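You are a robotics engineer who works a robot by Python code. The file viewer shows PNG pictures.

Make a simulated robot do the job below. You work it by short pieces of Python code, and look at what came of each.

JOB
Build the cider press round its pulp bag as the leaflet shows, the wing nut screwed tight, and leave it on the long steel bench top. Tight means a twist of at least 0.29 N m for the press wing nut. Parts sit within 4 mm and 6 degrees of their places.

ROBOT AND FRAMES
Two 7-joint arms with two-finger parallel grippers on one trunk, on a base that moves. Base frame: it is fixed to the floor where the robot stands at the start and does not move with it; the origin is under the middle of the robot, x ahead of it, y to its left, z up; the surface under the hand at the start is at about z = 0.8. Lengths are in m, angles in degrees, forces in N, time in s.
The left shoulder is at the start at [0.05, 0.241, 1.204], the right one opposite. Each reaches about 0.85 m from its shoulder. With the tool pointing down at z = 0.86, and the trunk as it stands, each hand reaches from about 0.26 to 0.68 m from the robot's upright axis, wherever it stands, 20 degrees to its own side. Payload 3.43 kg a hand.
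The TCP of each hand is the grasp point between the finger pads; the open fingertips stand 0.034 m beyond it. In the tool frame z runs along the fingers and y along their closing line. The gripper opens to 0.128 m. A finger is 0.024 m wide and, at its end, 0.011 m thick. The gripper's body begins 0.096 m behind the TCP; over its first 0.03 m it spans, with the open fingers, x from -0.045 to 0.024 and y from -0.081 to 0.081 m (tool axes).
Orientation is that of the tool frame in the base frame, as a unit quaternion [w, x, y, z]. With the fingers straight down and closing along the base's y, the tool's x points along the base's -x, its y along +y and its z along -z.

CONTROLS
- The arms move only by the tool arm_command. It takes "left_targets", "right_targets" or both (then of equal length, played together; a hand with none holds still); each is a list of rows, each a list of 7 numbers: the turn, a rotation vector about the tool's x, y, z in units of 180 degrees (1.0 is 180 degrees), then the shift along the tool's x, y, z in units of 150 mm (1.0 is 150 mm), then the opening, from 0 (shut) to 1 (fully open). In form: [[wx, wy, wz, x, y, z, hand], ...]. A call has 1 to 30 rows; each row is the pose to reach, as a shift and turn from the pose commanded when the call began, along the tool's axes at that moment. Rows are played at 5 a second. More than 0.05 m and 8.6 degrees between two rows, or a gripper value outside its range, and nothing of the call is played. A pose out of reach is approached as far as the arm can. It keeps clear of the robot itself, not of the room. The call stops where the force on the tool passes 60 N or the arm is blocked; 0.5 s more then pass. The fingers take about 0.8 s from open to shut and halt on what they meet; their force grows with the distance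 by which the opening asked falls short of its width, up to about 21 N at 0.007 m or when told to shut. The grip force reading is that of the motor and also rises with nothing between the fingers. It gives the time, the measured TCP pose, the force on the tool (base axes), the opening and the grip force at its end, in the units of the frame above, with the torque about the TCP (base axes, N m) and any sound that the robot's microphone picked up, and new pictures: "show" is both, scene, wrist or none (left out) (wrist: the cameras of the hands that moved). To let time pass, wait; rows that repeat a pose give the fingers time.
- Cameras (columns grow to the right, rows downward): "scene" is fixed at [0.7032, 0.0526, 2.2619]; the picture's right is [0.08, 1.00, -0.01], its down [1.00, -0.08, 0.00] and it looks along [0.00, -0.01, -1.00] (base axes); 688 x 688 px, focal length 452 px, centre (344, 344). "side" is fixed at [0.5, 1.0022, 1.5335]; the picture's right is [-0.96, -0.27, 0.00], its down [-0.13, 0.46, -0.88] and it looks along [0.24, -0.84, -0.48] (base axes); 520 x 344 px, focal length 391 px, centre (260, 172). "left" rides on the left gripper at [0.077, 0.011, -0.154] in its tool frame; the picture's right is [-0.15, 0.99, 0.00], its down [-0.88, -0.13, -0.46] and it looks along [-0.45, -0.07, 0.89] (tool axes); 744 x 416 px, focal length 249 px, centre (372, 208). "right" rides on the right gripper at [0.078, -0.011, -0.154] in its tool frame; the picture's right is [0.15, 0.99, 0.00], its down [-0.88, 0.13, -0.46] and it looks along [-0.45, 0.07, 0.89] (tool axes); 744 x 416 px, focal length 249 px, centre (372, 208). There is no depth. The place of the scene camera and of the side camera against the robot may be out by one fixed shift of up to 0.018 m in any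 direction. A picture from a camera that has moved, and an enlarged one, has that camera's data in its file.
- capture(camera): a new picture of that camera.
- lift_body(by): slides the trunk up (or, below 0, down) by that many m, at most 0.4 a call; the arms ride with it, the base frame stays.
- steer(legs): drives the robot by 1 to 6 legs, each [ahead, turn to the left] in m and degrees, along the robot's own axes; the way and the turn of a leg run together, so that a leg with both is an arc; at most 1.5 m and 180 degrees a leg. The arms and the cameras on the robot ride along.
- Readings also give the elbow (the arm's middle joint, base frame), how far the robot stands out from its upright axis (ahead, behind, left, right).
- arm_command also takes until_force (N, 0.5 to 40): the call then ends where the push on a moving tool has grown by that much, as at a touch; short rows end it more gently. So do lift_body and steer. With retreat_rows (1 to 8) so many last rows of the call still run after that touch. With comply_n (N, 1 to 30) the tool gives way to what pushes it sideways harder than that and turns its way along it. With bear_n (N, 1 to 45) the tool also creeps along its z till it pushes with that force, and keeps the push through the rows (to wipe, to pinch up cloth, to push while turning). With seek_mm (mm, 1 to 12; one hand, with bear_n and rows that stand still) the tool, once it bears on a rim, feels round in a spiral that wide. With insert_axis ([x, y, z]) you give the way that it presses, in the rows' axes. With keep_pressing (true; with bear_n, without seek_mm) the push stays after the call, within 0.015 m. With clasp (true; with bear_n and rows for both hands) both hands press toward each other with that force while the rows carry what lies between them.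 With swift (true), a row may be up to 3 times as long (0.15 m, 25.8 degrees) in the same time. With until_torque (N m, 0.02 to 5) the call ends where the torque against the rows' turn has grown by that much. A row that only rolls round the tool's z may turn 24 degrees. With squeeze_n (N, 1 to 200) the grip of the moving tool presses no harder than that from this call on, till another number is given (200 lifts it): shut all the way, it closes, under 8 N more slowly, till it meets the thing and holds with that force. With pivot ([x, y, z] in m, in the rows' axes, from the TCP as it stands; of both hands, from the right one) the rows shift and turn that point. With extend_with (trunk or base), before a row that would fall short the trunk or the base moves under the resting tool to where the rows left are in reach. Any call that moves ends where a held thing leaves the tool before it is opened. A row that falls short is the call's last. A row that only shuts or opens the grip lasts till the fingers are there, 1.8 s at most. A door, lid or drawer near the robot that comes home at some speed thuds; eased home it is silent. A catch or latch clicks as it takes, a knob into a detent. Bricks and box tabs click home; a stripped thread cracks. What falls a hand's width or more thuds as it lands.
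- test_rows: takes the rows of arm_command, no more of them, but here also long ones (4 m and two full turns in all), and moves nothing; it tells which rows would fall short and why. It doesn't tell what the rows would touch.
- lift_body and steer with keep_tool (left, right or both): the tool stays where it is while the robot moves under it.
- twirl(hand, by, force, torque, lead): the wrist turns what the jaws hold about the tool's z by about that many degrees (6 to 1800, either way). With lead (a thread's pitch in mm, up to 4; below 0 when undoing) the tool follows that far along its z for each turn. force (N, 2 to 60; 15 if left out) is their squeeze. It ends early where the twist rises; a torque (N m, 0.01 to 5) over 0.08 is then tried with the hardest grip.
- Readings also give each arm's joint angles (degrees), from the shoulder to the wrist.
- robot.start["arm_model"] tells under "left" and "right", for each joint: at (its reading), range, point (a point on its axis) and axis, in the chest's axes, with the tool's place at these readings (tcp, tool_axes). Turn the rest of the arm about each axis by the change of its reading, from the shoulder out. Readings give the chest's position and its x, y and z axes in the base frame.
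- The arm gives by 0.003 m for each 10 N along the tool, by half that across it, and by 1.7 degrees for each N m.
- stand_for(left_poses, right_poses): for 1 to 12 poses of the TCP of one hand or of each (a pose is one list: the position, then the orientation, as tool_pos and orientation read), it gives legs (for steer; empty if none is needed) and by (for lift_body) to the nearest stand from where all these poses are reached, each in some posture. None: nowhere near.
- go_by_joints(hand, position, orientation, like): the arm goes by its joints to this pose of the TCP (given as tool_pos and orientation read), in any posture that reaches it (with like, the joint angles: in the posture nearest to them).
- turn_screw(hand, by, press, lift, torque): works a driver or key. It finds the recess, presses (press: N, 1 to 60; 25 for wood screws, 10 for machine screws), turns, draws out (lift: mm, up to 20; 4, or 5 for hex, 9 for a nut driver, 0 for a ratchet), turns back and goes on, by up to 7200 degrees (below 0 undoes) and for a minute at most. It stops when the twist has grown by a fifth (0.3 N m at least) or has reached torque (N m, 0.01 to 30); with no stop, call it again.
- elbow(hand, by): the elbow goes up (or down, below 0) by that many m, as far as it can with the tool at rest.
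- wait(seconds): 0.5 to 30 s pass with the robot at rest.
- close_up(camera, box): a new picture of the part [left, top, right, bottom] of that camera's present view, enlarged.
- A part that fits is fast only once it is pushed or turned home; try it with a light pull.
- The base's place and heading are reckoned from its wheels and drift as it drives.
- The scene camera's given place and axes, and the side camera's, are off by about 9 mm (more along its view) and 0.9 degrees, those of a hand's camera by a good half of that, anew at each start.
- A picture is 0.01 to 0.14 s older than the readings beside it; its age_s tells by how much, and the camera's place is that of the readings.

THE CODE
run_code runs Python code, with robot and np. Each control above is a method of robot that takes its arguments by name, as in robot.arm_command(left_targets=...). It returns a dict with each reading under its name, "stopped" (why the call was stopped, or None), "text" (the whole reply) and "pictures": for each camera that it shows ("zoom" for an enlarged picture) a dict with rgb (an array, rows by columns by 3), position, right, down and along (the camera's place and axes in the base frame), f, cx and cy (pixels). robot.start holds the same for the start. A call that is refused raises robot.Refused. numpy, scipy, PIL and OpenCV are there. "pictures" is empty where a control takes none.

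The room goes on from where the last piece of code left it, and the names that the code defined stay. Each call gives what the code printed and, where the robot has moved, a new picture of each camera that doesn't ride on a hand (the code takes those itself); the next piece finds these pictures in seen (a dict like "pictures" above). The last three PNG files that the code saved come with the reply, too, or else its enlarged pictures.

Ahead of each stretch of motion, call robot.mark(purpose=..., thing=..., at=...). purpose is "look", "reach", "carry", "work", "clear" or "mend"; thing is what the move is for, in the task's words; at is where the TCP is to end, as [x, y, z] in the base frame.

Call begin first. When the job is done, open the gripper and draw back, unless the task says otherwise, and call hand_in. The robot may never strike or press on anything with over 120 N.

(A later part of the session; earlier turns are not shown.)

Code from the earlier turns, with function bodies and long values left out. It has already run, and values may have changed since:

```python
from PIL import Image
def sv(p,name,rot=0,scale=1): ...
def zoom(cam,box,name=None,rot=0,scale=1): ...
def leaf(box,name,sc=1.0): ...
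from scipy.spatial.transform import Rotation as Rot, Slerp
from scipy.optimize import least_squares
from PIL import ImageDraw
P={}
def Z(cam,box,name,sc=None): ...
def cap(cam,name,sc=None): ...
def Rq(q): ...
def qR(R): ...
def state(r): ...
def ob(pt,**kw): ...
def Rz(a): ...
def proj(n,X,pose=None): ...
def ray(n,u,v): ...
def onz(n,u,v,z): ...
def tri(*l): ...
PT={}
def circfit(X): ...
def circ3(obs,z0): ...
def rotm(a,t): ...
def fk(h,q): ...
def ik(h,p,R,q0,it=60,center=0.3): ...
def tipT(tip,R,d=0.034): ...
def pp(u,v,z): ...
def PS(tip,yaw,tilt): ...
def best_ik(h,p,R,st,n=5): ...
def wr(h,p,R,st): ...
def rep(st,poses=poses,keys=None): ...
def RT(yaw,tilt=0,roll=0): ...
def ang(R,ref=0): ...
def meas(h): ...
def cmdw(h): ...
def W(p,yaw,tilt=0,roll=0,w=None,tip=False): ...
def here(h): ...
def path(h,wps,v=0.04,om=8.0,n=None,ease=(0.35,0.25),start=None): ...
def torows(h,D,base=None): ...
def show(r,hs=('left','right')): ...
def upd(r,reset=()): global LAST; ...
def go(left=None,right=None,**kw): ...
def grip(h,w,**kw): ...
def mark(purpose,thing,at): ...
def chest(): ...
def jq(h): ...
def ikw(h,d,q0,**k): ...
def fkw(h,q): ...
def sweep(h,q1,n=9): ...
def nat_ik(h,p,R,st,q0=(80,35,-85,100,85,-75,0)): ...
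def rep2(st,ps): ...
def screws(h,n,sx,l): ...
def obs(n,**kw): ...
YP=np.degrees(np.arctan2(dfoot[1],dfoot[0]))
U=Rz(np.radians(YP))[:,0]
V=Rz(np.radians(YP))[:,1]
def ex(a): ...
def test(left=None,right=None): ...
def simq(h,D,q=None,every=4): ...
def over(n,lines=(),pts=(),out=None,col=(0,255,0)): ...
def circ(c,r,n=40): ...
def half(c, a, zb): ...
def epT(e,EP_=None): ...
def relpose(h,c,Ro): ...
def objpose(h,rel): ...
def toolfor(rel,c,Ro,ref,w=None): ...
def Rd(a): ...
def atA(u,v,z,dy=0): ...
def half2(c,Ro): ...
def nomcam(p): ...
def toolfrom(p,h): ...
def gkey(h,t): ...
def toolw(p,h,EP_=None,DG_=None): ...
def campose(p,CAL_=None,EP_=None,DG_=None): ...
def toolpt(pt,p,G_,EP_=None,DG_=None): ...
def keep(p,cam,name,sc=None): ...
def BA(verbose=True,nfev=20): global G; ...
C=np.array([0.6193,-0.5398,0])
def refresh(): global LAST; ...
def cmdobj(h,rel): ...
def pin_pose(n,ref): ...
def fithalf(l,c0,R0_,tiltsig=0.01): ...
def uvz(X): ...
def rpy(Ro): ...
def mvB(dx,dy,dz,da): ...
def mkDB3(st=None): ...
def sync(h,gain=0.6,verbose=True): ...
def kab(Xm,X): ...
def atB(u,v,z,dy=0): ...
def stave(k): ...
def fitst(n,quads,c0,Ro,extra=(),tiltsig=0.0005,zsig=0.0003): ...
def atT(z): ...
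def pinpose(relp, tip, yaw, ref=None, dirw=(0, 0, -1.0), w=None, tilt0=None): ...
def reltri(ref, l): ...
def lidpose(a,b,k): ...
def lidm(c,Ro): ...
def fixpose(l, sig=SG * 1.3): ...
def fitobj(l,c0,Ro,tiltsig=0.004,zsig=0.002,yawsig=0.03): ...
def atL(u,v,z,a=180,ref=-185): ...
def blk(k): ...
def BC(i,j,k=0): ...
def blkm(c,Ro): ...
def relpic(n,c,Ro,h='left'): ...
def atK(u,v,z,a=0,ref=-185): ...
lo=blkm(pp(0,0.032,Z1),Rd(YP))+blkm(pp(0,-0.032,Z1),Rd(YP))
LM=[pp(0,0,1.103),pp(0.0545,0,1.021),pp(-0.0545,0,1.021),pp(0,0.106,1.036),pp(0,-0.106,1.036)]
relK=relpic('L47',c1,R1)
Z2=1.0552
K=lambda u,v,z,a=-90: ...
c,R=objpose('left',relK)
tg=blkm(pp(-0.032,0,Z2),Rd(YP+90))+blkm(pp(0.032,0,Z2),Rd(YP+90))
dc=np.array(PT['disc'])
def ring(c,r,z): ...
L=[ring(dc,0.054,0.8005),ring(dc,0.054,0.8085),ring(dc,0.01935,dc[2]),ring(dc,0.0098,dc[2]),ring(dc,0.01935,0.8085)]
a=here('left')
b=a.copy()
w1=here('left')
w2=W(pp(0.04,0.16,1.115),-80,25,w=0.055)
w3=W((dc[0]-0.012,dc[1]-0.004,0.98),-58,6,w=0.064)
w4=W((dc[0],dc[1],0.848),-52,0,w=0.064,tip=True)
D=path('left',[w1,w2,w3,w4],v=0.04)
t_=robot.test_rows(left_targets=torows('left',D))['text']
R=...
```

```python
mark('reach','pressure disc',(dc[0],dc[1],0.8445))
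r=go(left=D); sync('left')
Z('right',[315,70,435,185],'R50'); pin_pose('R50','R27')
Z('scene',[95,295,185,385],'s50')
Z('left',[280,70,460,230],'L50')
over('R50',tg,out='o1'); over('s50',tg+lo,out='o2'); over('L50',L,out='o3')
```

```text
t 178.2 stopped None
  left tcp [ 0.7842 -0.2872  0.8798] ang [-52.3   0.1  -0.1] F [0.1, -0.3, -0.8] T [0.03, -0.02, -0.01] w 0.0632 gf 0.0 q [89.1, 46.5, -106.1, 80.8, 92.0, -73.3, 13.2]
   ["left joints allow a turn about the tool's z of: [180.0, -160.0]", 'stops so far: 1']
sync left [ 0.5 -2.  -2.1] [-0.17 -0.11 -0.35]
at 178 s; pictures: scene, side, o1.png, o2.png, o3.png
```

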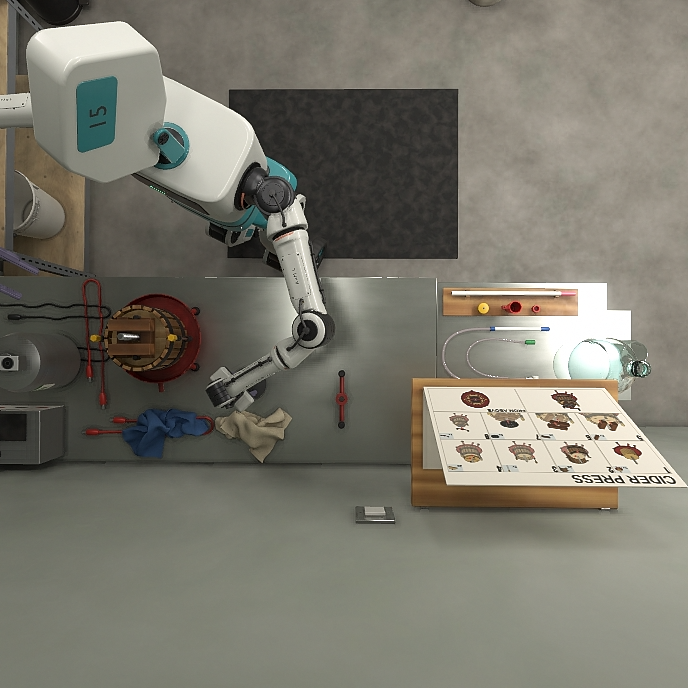

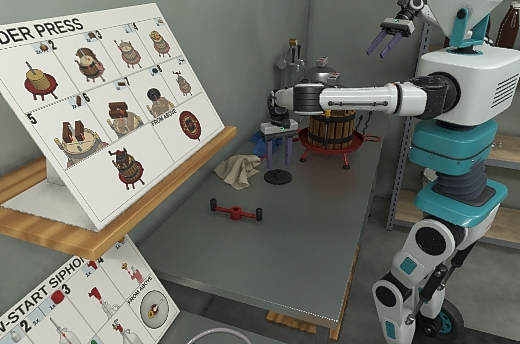

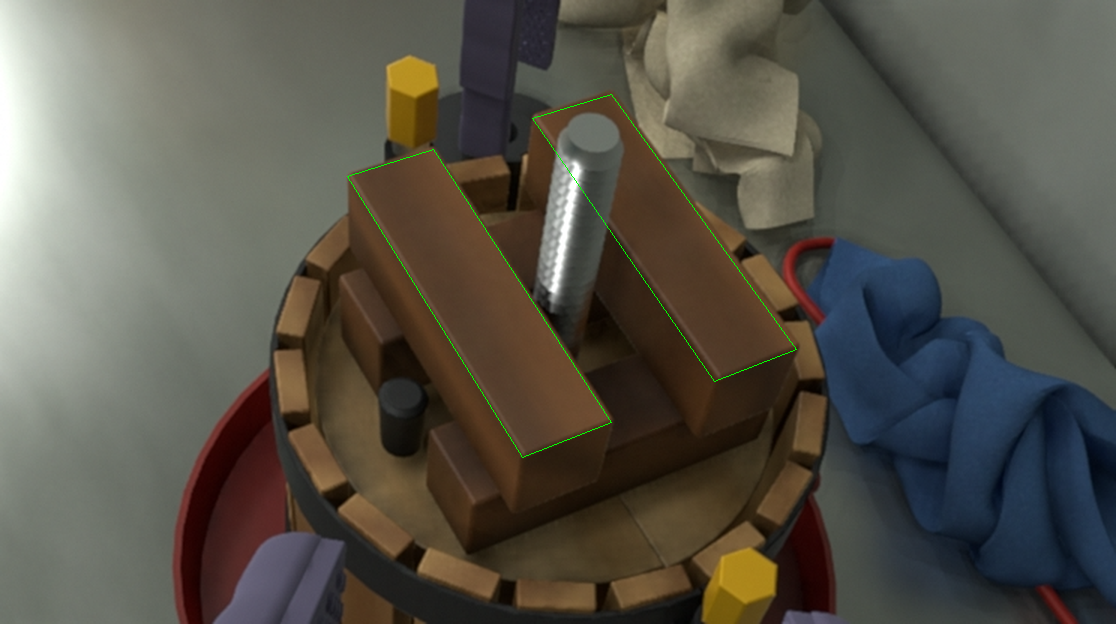

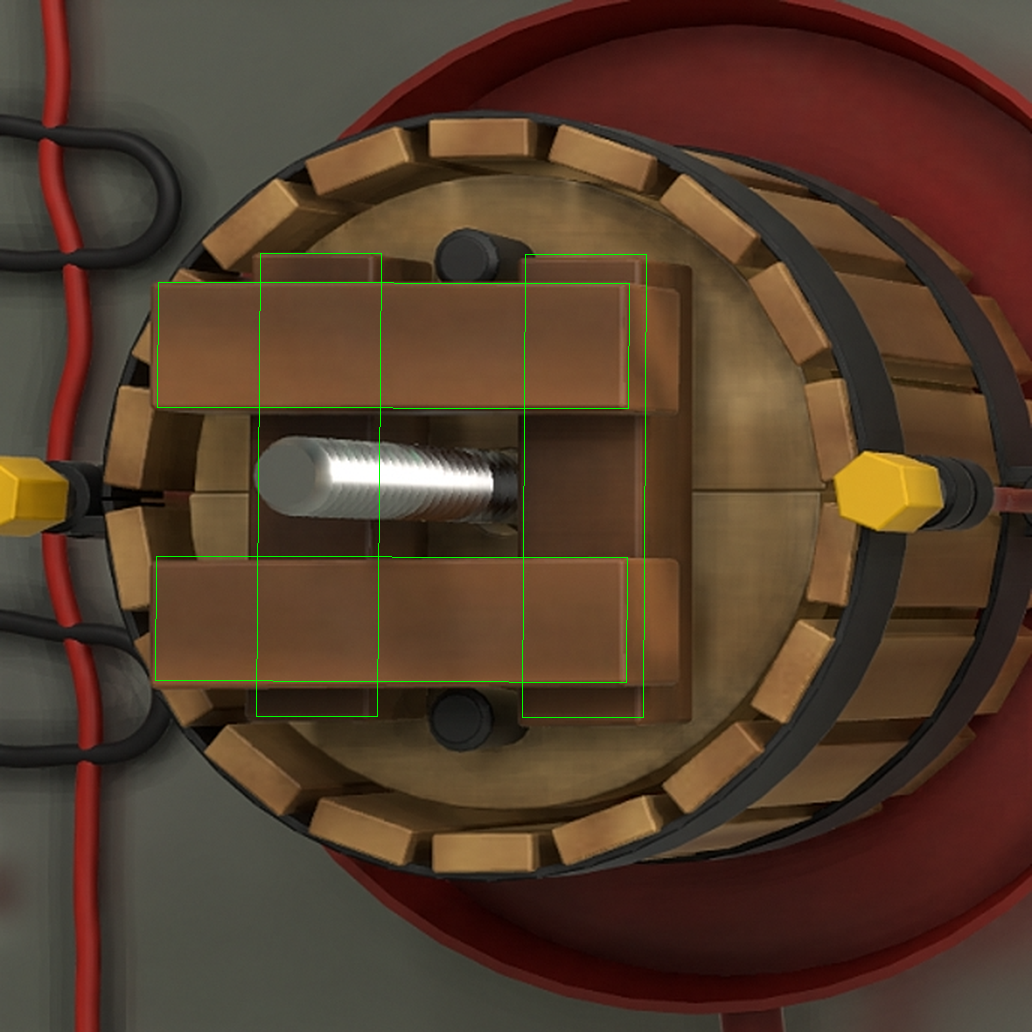

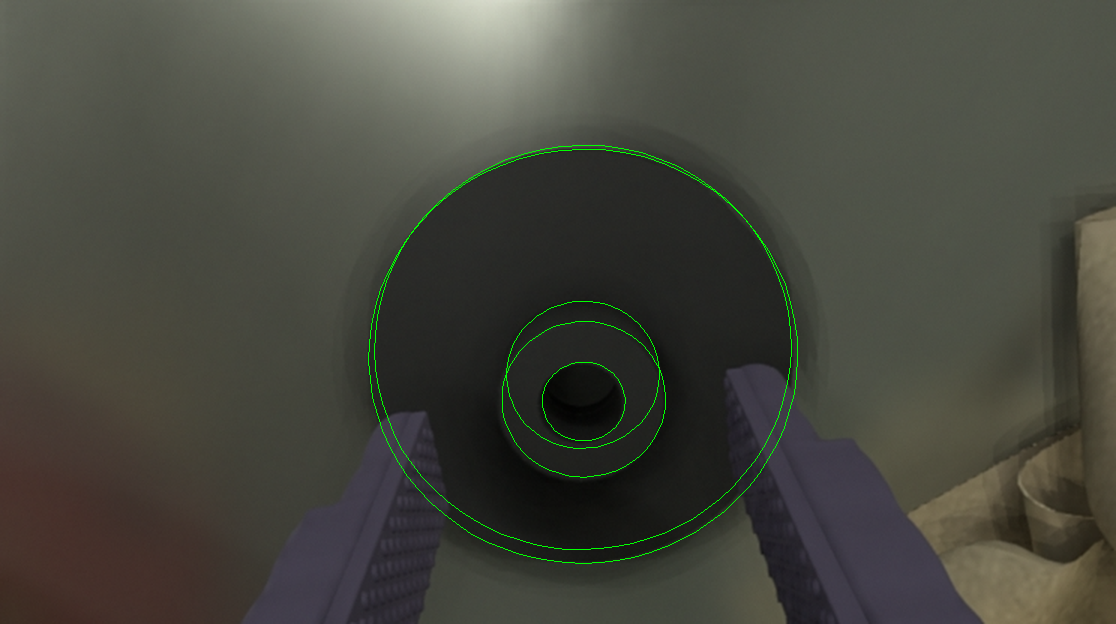

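```python
D=path('left',[W((dc[0],dc[1],0.8112),-52,0,w=0.054,tip=True)],v=0.018)
r=go(left=D)
if not r['stopped']: r=grip('left',0)
refresh(); Z('left',[280,80,460,240],'L51'); over('L51',L,out='o1')
Z('side',[255,155,300,190],'S51')
im=P['L51']['rgb'].astype(float); Image.fromarray(np.clip(im*3,0,255).astype(np.uint8)).save('o2.png')
```

```text
t 179.8 stopped None
  left tcp [ 0.7856 -0.2871  0.846 ] ang [-52.1  -0.   -0. ] F [0.3, -0.6, 0.6] T [0.0, -0.01, -0.03] w 0.0556 gf 0.1 q [85.0, 45.1, -106.3, 77.9, 90.6, -69.9, 12.3]
   ["left joints allow a turn about the tool's z of: [180.0, -160.0]", 'stops so far: 1']
t 180.9 stopped None
  left tcp [ 0.7852 -0.2866  0.8461] ang [-52.4   0.   -0.1] F [-0.4, -1.9, -0.3] T [-0.09, 0.07, 0.02] w 0.0387 gf 20.9 q [84.9, 45.3, -106.2, 78.0, 90.6, -69.9, 12.2]
   ["left joints allow a turn about the tool's z of: [180.0, -160.0]", 'stops so far: 1']
at 181 s; pictures: scene, side, o1.png, S51.png, o2.png
```

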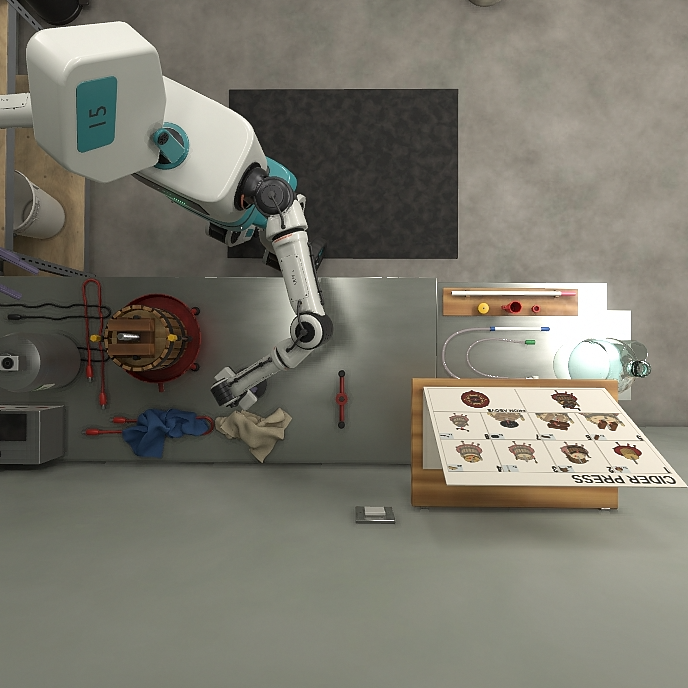

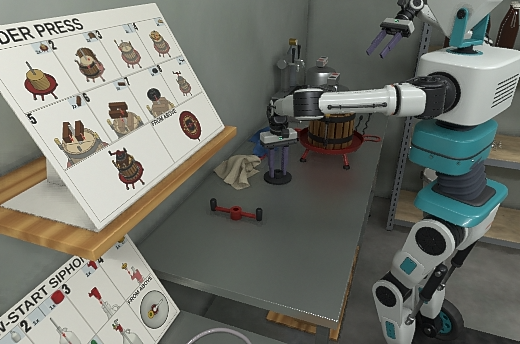

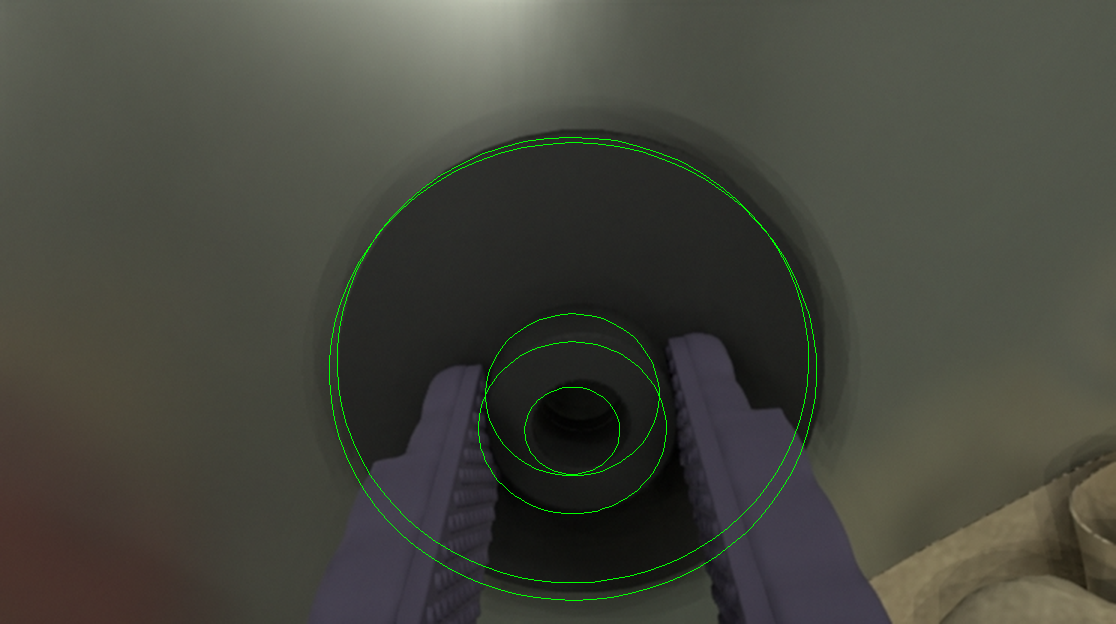

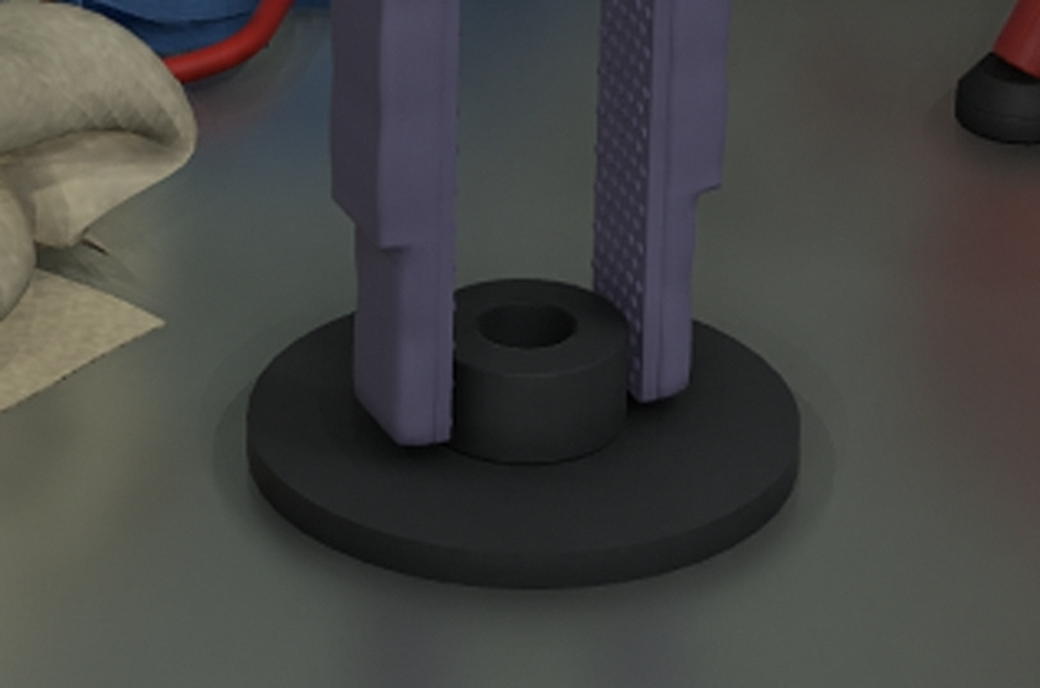

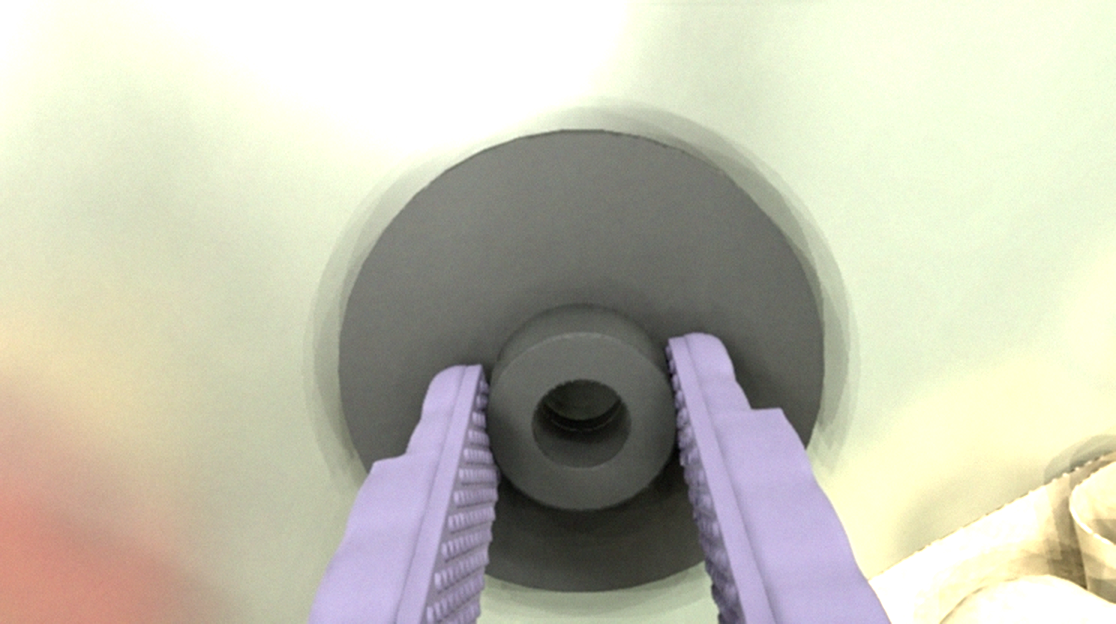

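```python
def fitrings(l,c0,Ro=np.eye(3),zsig=0.001,tiltsig=0.003,sig=1.5):
    # l: (pic, r, dz, u, v)
    a=np.linspace(0,2*np.pi,721)
    def f(x):
        R_=Rot.from_rotvec([x[3],x[4],0]).as_matrix()@Ro; res=[]
        for n_,r_,dz,u,v in l:
            X=np.c_[r_*np.cos(a),r_*np.sin(a),np.full(len(a),dz)]@R_.T+c0+x[:3]
            uv=proj(n_,X); d=np.linalg.norm(uv-[u,v],axis=1); i=min(max(d.argmin(),1),719)
            t=uv[i+1]-uv[i-1]; t/=np.linalg.norm(t); e=np.array([u,v])-uv[i]; res.append((t[0]*e[1]-t[1]*e[0])/sig)
        return np.r_[res,x[2]/zsig,x[3:]/tiltsig]
    s=least_squares(f,np.zeros(5),x_scale=0.001,diff_step=None); print('res',np.round(s.fun[:len(l)]*sig,1),'shift',np.round(s.x[:3]*1000,1),np.round(np.degrees(s.x[3:]),2))
    return c0+s.x[:3],Rot.from_rotvec([s.x[3],s.x[4],0]).as_matrix()@Ro
lD=[('L51',0.054,-0.0185,*p) for p in[(582,129),(339,355),(823,335),(585,591)]]+[('L51',0.01935,0,*p) for p in[(582,333),(489,420),(676,420),(582,510)]]+[('L51',0.0098,0,*p) for p in[(581,379),(532,425),(630,422),(581,467)]]
cD,RD=fitrings(lD,dc)
relD=relpic('L51',cD,RD); print(cD,relD[0])
HD=0.0268
def atD(u,v,zb,yaw=-52):  # zb = height of the disc's underside
    return toolfor(relD,pp(u,v,zb+HD),Rd(yaw+52),yaw,w=0)
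h0=here('left'); w1=h0.copy(); w1[2]+=0.06
D=path('left',[w1,atD(0.135,0.25,1.0),atD(0.085,0.155,1.115),atD(0.02,0.035,1.128),atD(0,0,1.118),atD(0,0,1.110)],v=0.036)
print(len(D)); simq('left',D,every=3); test(left=D)
for d in D:
    R=RT(*d[3:6]); c=uvz(d[:3]+R@relD[0]); print(np.round(c-[0,0,HD],3),round(np.hypot(c[0],c[1]),3),round(np.hypot(c[0],c[1]-0.106),3))
```

```text
res [ 3.3 -1.9 -1.8 -2.4 -0.3 -1.5 -0.1  3.8 -0.5  2.1  0.5  0.7] shift [0.7 2.6 0.2] [0.08 0.04]
[ 0.7839 -0.2828  0.8269] [0.0017 0.     0.0185]
18
0 [ 0.783 -0.285  0.858] [ 81  47 -98  79  87 -75  13] 0.0 [ 0.64 -0.03  1.17]
3 [ 0.782 -0.288  0.953] [ 87  49 -90  84  88 -88  14] 0.0 [ 0.64 -0.02  1.2 ]
6 [ 0.773 -0.306  1.056] [102  46 -94  82  98 -96  16] 0.0 [ 0.64 -0.04  1.26]
9 [ 0.74  -0.359  1.139] [ 114   35  -98   76  107 -100   20] 0.0 [ 0.63 -0.08  1.31]
12 [ 0.686 -0.443  1.169] [ 116   21  -97   69  112 -101   28] 0.0 [ 0.62 -0.16  1.34]
15 [ 0.63  -0.526  1.171] [ 115    5  -94   58  112 -101   33] 0.0 [ 0.59 -0.24  1.34]
17 [ 0.62  -0.541  1.155] [ 113    3  -94   57  111 -100   34] 0.0 [ 0.58 -0.25  1.33]
every row is in reach
[0.142 0.268 0.812] 0.303 0.215
[0.142 0.268 0.837] 0.303 0.215
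[0.142 0.268 0.872] 0.303 0.215
[0.141 0.266 0.907] 0.301 0.213
[0.139 0.261 0.942] 0.296 0.209
[0.137 0.255 0.977] 0.29 0.203
[0.134 0.247 1.011] 0.281 0.194
[0.126 0.232 1.042] 0.264 0.179
[0.116 0.213 1.07 ] 0.243 0.158
[0.104 0.191 1.094] 0.217 0.134
[0.09  0.164 1.112] 0.187 0.107
[0.074 0.134 1.119] 0.153 0.079
[0.057 0.103 1.124] 0.118 0.057
[0.04  0.072 1.127] 0.083 0.053
[0.024 0.041 1.128] 0.048 0.069
[0.009 0.015 1.126] 0.018 0.091
[0.    0.    1.119] 0.0 0.106
[-0.    0.    1.11] 0.0 0.106
at 181 s; pictures: scene, side
```

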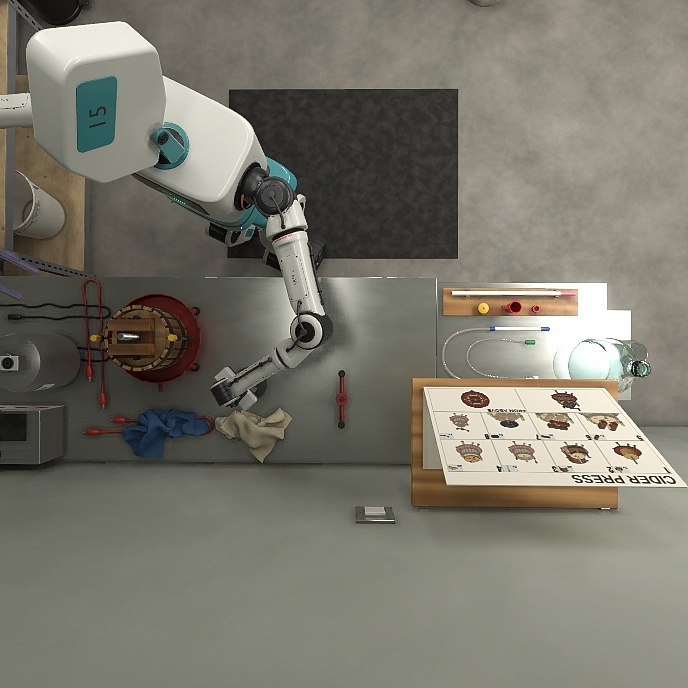

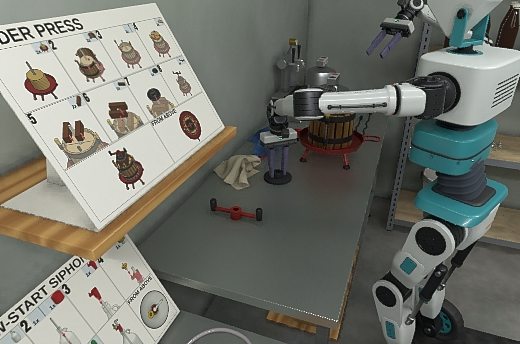

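```python
mark('carry','pressure disc',atD(0,0,1.056))
r=go(left=D); sync('left')
Z('right',[315,45,455,175],'R52'); pin_pose('R52','R27')
Z('side',[305,70,360,115],'S52')
Z('left',[240,40,500,260],'L52')
c,R=objpose('left',relD); print(uvz(c), rpy(R))
def dm(c): return [ring(c,0.054,c[2]-HD),ring(c,0.054,c[2]-0.0185),ring(c,0.01935,c[2]),ring(c,0.0098,c[2])]
M=dm(pp(0,0,c[2]))+[ring(pp(0,0,0),0.0068,1.103)]
over('R52',M,out='o1'); over('S52',M,out='o2'); over('L52',dm(c)+tg+lo,pts=LM,out='o3')
```

```text
t 185.7 stopped None
  left tcp [ 0.6222 -0.5402  1.1563] ang [-52.3   0.4  -0.1] F [-0.3, -0.4, -6.8] T [0.01, 0.02, 0.02] w 0.0387 gf 21.5 q [113.1, 3.4, -93.5, 57.5, 110.5, -100.1, 34.4]
   ["left joints allow a turn about the tool's z of: [200.0, -140.0]", 'stops so far: 1']
sync left [2.1 3.3 1.3] [-0.09 -0.14 -0.01]
[0.0019 0.0034 1.1381] [-0.0104 -0.1428 -0.0958]
at 186 s; pictures: scene, side, o1.png, o2.png, o3.png
```

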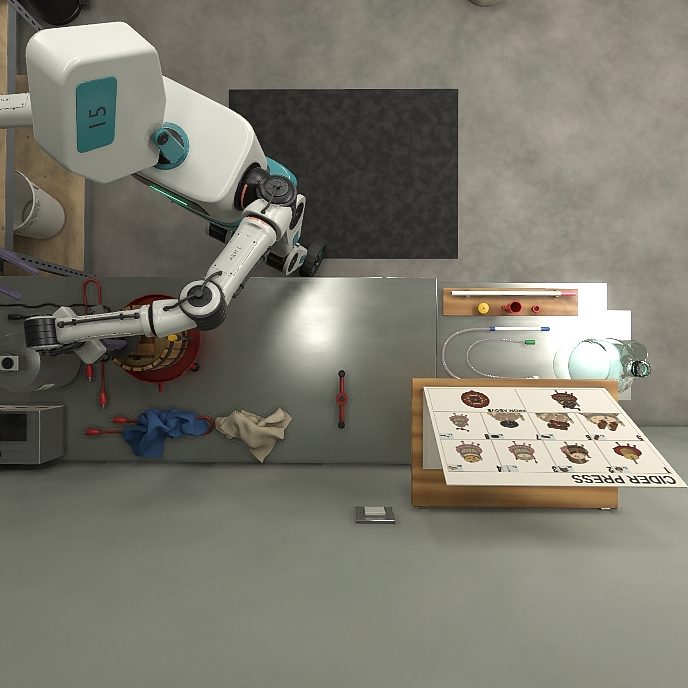

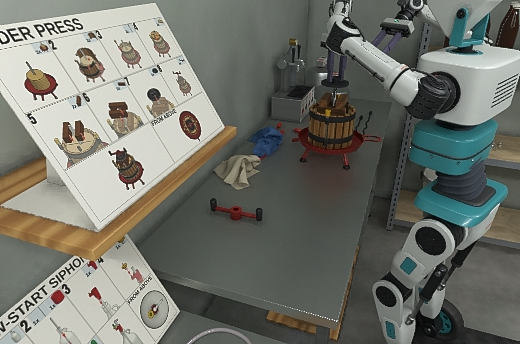

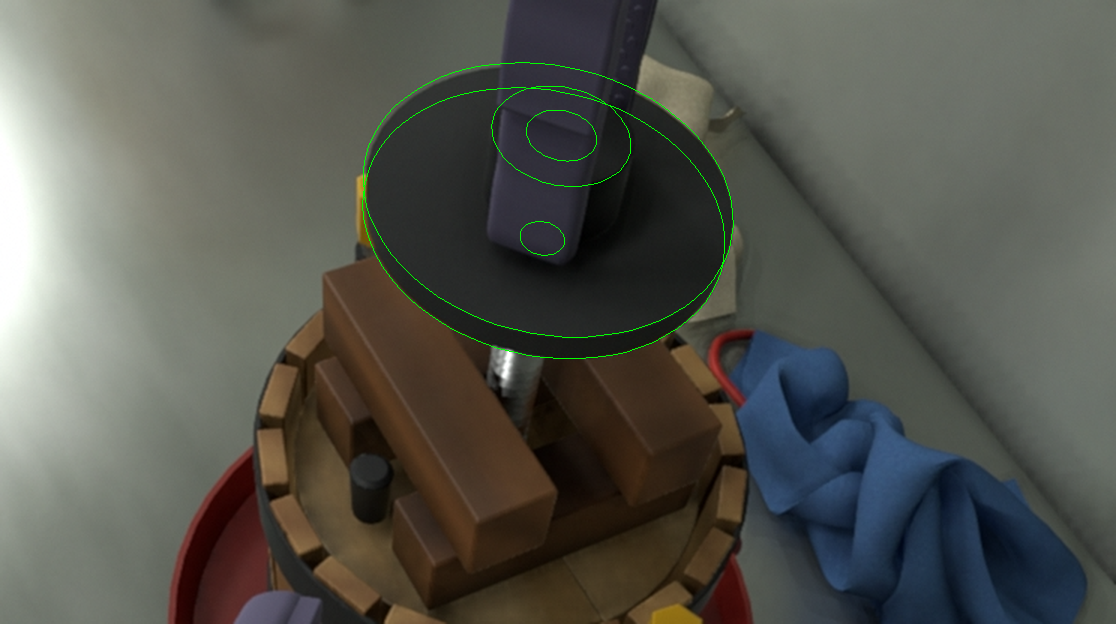

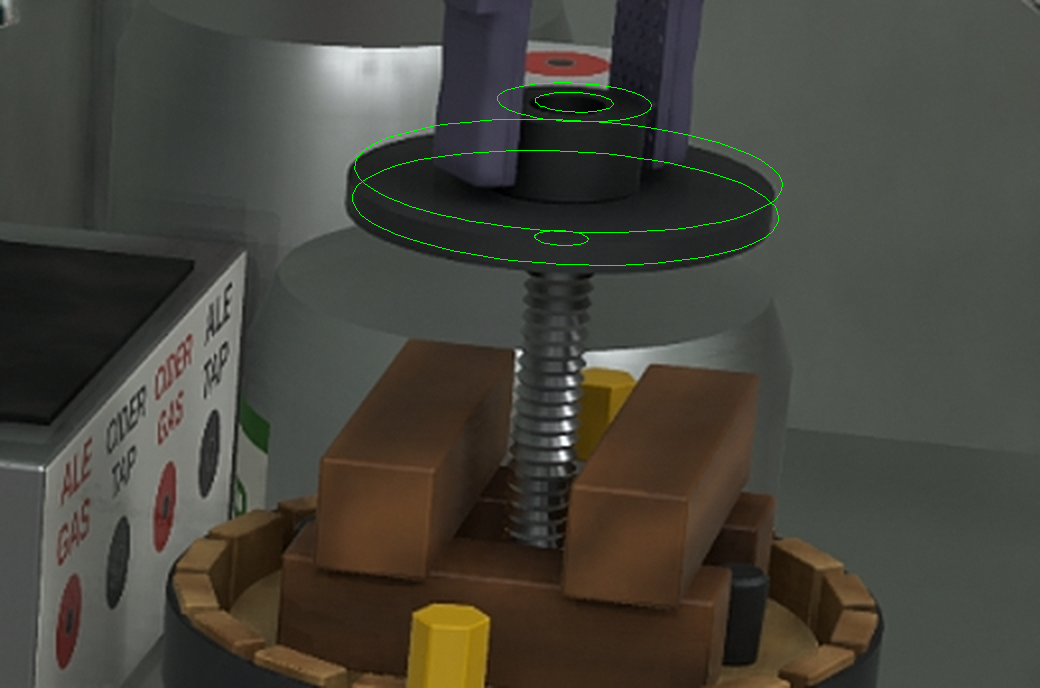

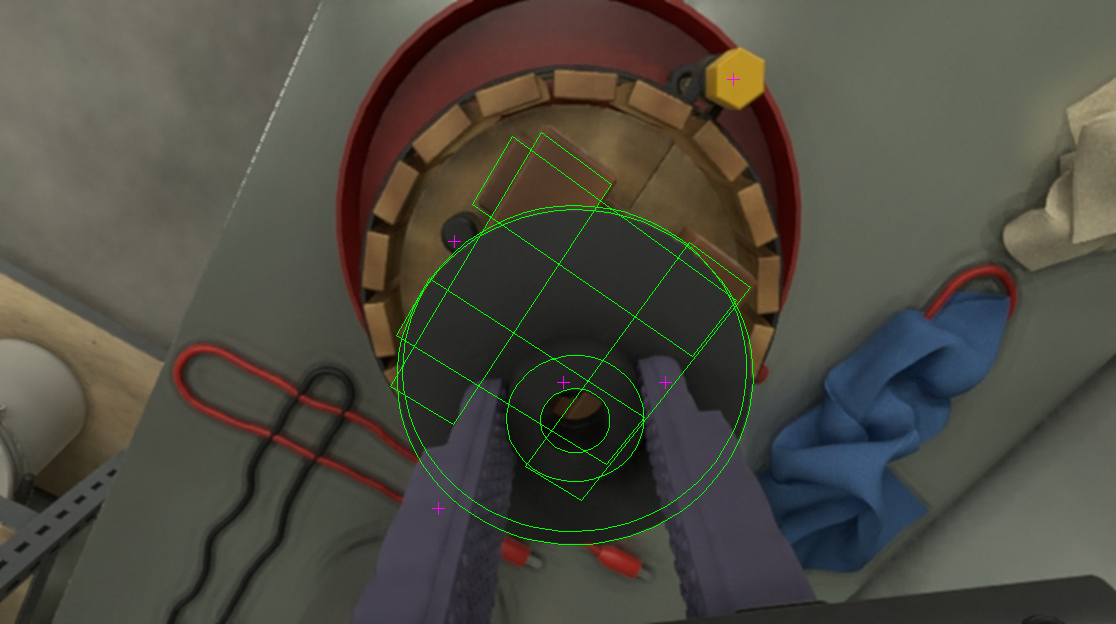

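```python
from scipy.ndimage import gaussian_filter, map_coordinates
def edgepts(n,c,r_,dz,angs,half=12,sm=1.5):
    g=gaussian_filter(P[n]['rgb'].astype(float),(sm,sm,0)); out=[]
    for a in np.radians(angs):
        X=lambda a: c+np.array([r_*np.cos(a),r_*np.sin(a),dz])
        p=proj(n,X(a)); t=proj(n,X(a+0.01))-proj(n,X(a-0.01)); t/=np.linalg.norm(t); nn=np.array([-t[1],t[0]])
        s=np.arange(-half,half+0.01,0.25); pr=0
        for k in(-4,-2,0,2,4):
            q=p+s[:,None]*nn+k*t; pr=pr+np.stack([map_coordinates(g[...,ch],[q[:,1],q[:,0]],order=1) for ch in range(3)],1)/5
        d=np.linalg.norm(np.gradient(pr,axis=0),axis=1); i=d.argmax()
        if 2<i<len(s)-3: out.append((n,r_,dz,*(p+s[i]*nn)))
    return out
def showpts(n,l,out,gain=2.0):
    im=Image.fromarray(np.clip(P[n]['rgb']*float(gain),0,255).astype(np.uint8)); dr=ImageDraw.Draw(im)
    for n_,_,_,u,v in l:
        if n_==n: dr.ellipse([u-2,v-2,u+2,v+2],outline=(255,0,255))
    im.save(out+'.png')
c0=pp(0.001,0.001,1.137)
aS=np.degrees(np.arctan2(1.0-C[1],0.5-C[0])); aR=np.degrees(np.arctan2(-0.75-C[1],0.43-C[0]))
l=edgepts('S52',c0,0.054,-HD,aS+np.array([-80,-70,-60,-45,-30,-20,20,30,45,60,70,80]))+edgepts('S52',c0,0.054,-0.0185,aS+180+np.array([-80,-70,-60,-50,50,60,70,80]))
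l+=edgepts('R52',c0,0.054,-HD,aR+np.array([-70,-55,-40,-25,-10,10,25,40,55,70]))+edgepts('R52',c0,0.054,-0.0185,aR+180+np.array([-90,-75,-60,-45,30,45,60,75,90]))
showpts('S52',l,'o1'); showpts('R52',l,'o2')
cc,RR=fitrings(l,c0,zsig=0.003,tiltsig=0.01); print(uvz(cc))
```

```text
res [-0.1 -0.7 -0.5 -0.5 -0.4 -0.4 -0.5 -0.7 -0.6 -1.  -1.1 -1.9 -1.6 -1.1 -0.7 -0.3  0.2  0.1 -0.1 -0.2  7.3 -0.5 -0.2 -0.3 -0.8 -0.5 -0.7 -0.1 -0.9 -0.3 -0.1
 -0.1 -0.3 -0.9 -1.5 -1.6 -1.1 -1.  -0.8] shift [ 0.4  0.5 -0.8] [-0.05 -0.11]
[0.0014 0.0015 1.1362]
at 186 s; pictures: o1.png, o2.png
```

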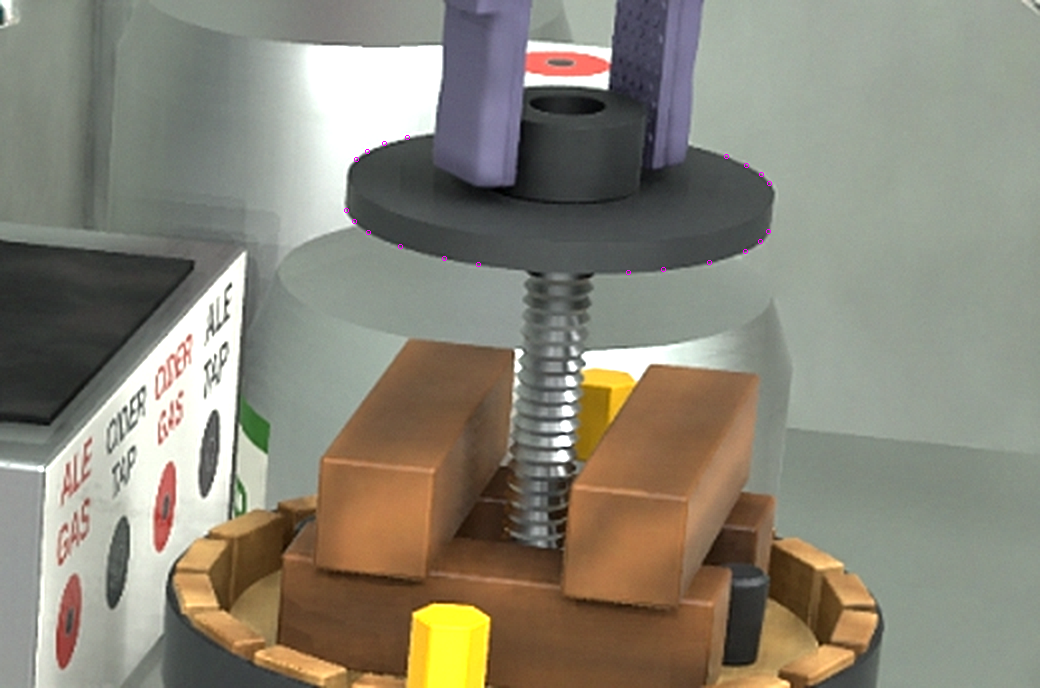

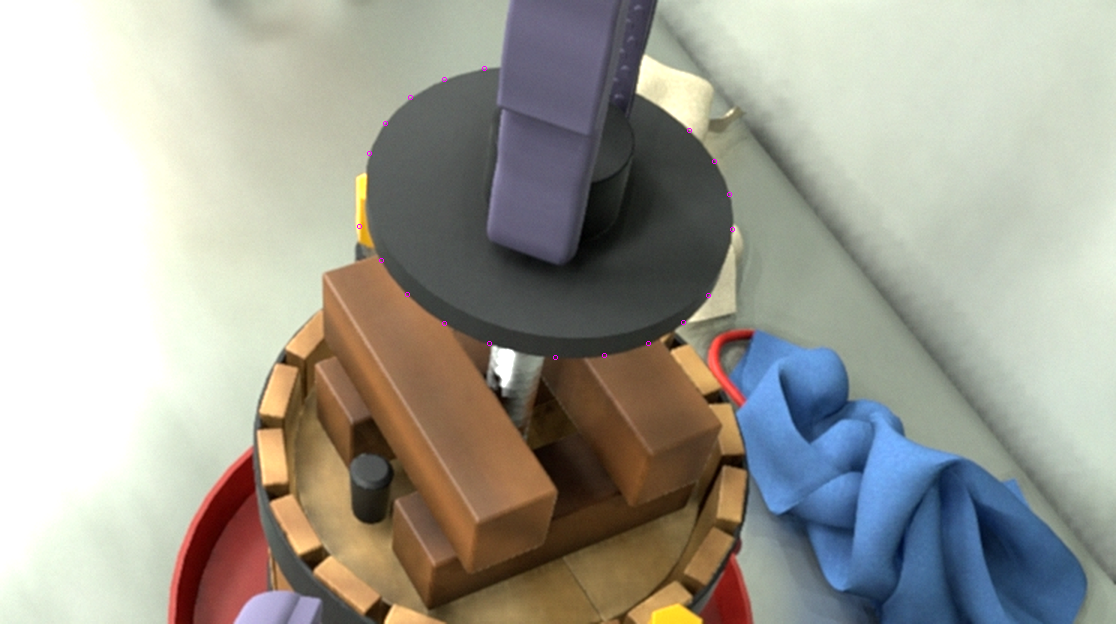

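```python
l2=[x for i,x in enumerate(l) if i!=20]
cc,RR=fitrings(l2,c0,zsig=0.003,tiltsig=0.01); print(uvz(cc))
print(proj('R50',pp(0,0,1.103)),proj('S45',pp(0,0,1.103)),proj('S45',pp(0,0,1.09)),proj('s50',pp(0,0,1.103)))
over('S45',[ring(pp(0,0,0),0.0068,1.103),ring(pp(0,0,0),0.00875,1.09),ring(pp(0,0,0),0.00875,1.05)],out='o1')
over('R50',[ring(pp(0,0,0),0.0068,1.103),ring(pp(0,0,0),0.00875,1.098)],out='o2')
a=Image.open('o1.png').crop((460,0,660,260)).resize((600,780),Image.LANCZOS); b=Image.open('o2.png').crop((510,80,680,301)).resize((600,780),Image.LANCZOS)
m=Image.new('RGB',(1200,780)); m.paste(a,(0,0)); m.paste(b,(600,0)); m.save('o3.png'); import os; os.remove('o1.png'); os.remove('o2.png')
```

```text
res [-0.6 -1.  -0.7 -0.6 -0.4 -0.4 -0.3 -0.4 -0.3 -0.6 -0.6 -1.3 -1.2 -0.8 -0.5 -0.2  0.1 -0.  -0.3 -0.6  0.1  0.3  0.  -0.6 -0.5 -0.8 -0.3 -1.3 -0.8 -0.6 -0.5
 -0.6 -1.2 -1.4 -1.5 -0.8 -0.6 -0.2] shift [ 0.6  0.4 -0.8] [-0.03 -0.09]
[0.0015 0.0014 1.1362]
[594.5056 133.7337] [566.653    9.8272] [561.4697  65.5513] [288.02   476.9117]
at 186 s; pictures: o3.png
```

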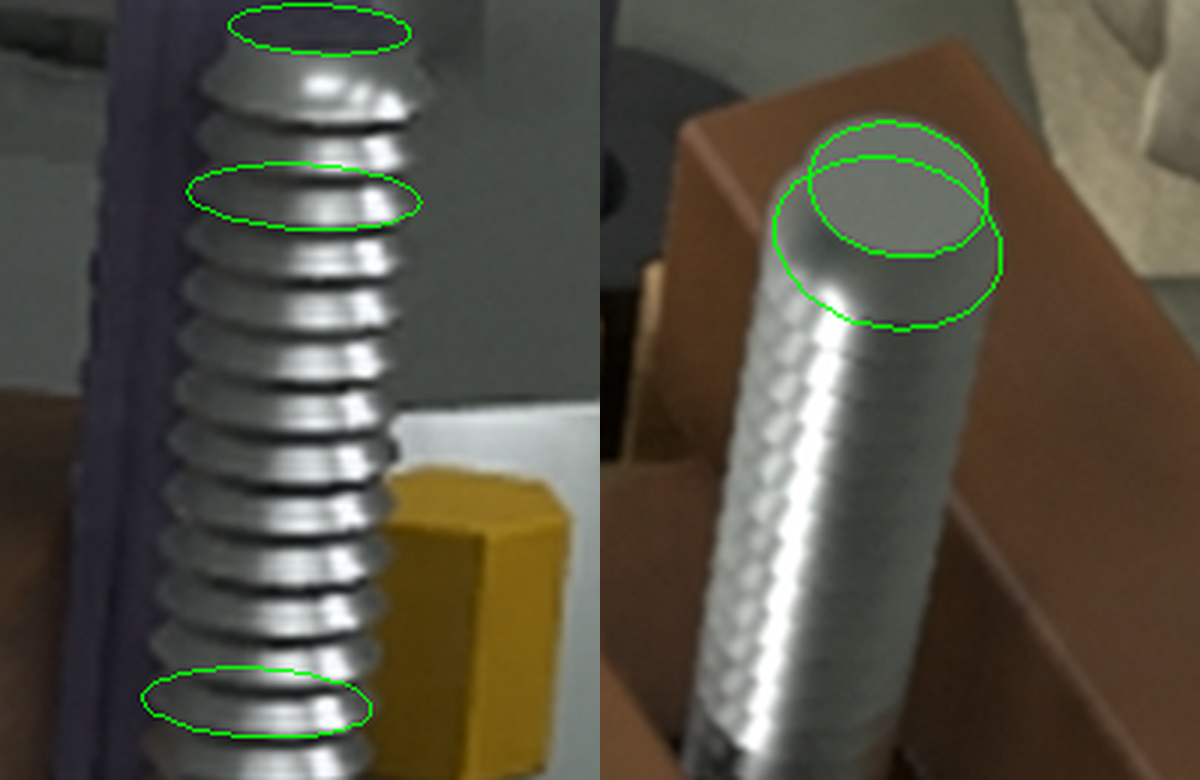

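```python
a=here('left'); a[:3]+=-0.0018*U-0.0014*V; a[2]-=0.002
b=a.copy(); b[2]-=0.014
c_=a.copy(); c_[2]-=0.056
D=np.r_[path('left',[a,b],v=0.0035,ease=(0.8,1)),path('left',[c_],start=b,v=0.005,ease=(1,0.5))]
print(len(D))
r=go(left=D,until_force=4)
refresh(); c,R=objpose('left',relD); print(uvz(c)-[0,0,HD], rpy(R))
Z('right',[315,45,455,175],'R53'); pin_pose('R53','R27')
Z('side',[305,75,360,120],'S53')
M=dm(pp(0,0,Z2+HD))
over('R53',M+tg,out='o1'); over('S53',M+tg,out='o2')
```

```text
16
t 189.4 stopped stopped in row 16 (left hand): the force on the tool changed by as much as was asked; the commanded pose now lies on the row's line, as far along as the tool got
  left tcp [ 0.6195 -0.5405  1.1021] ang [-52.3   0.4  -0.1] F [-0.5, 0.7, -5.7] T [0.0, 0.0, 0.0] w 0.0387 gf 21.2 q [108.6, 5.5, -95.5, 64.0, 108.1, -94.5, 37.4]
   ["left joints allow a turn about the tool's z of: [210.0, -140.0]", 'stops so far: 1', "stopped in row 16 (left hand): the force on the tool changed by as much as was asked; the commanded pose now lies on the row's line, as far along as the tool got"]
[-0.0021  0.0016  1.0588] [ 0.0648 -0.1713 -0.1367]
at 189 s; pictures: scene, side, S53.png, o1.png, o2.png
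```

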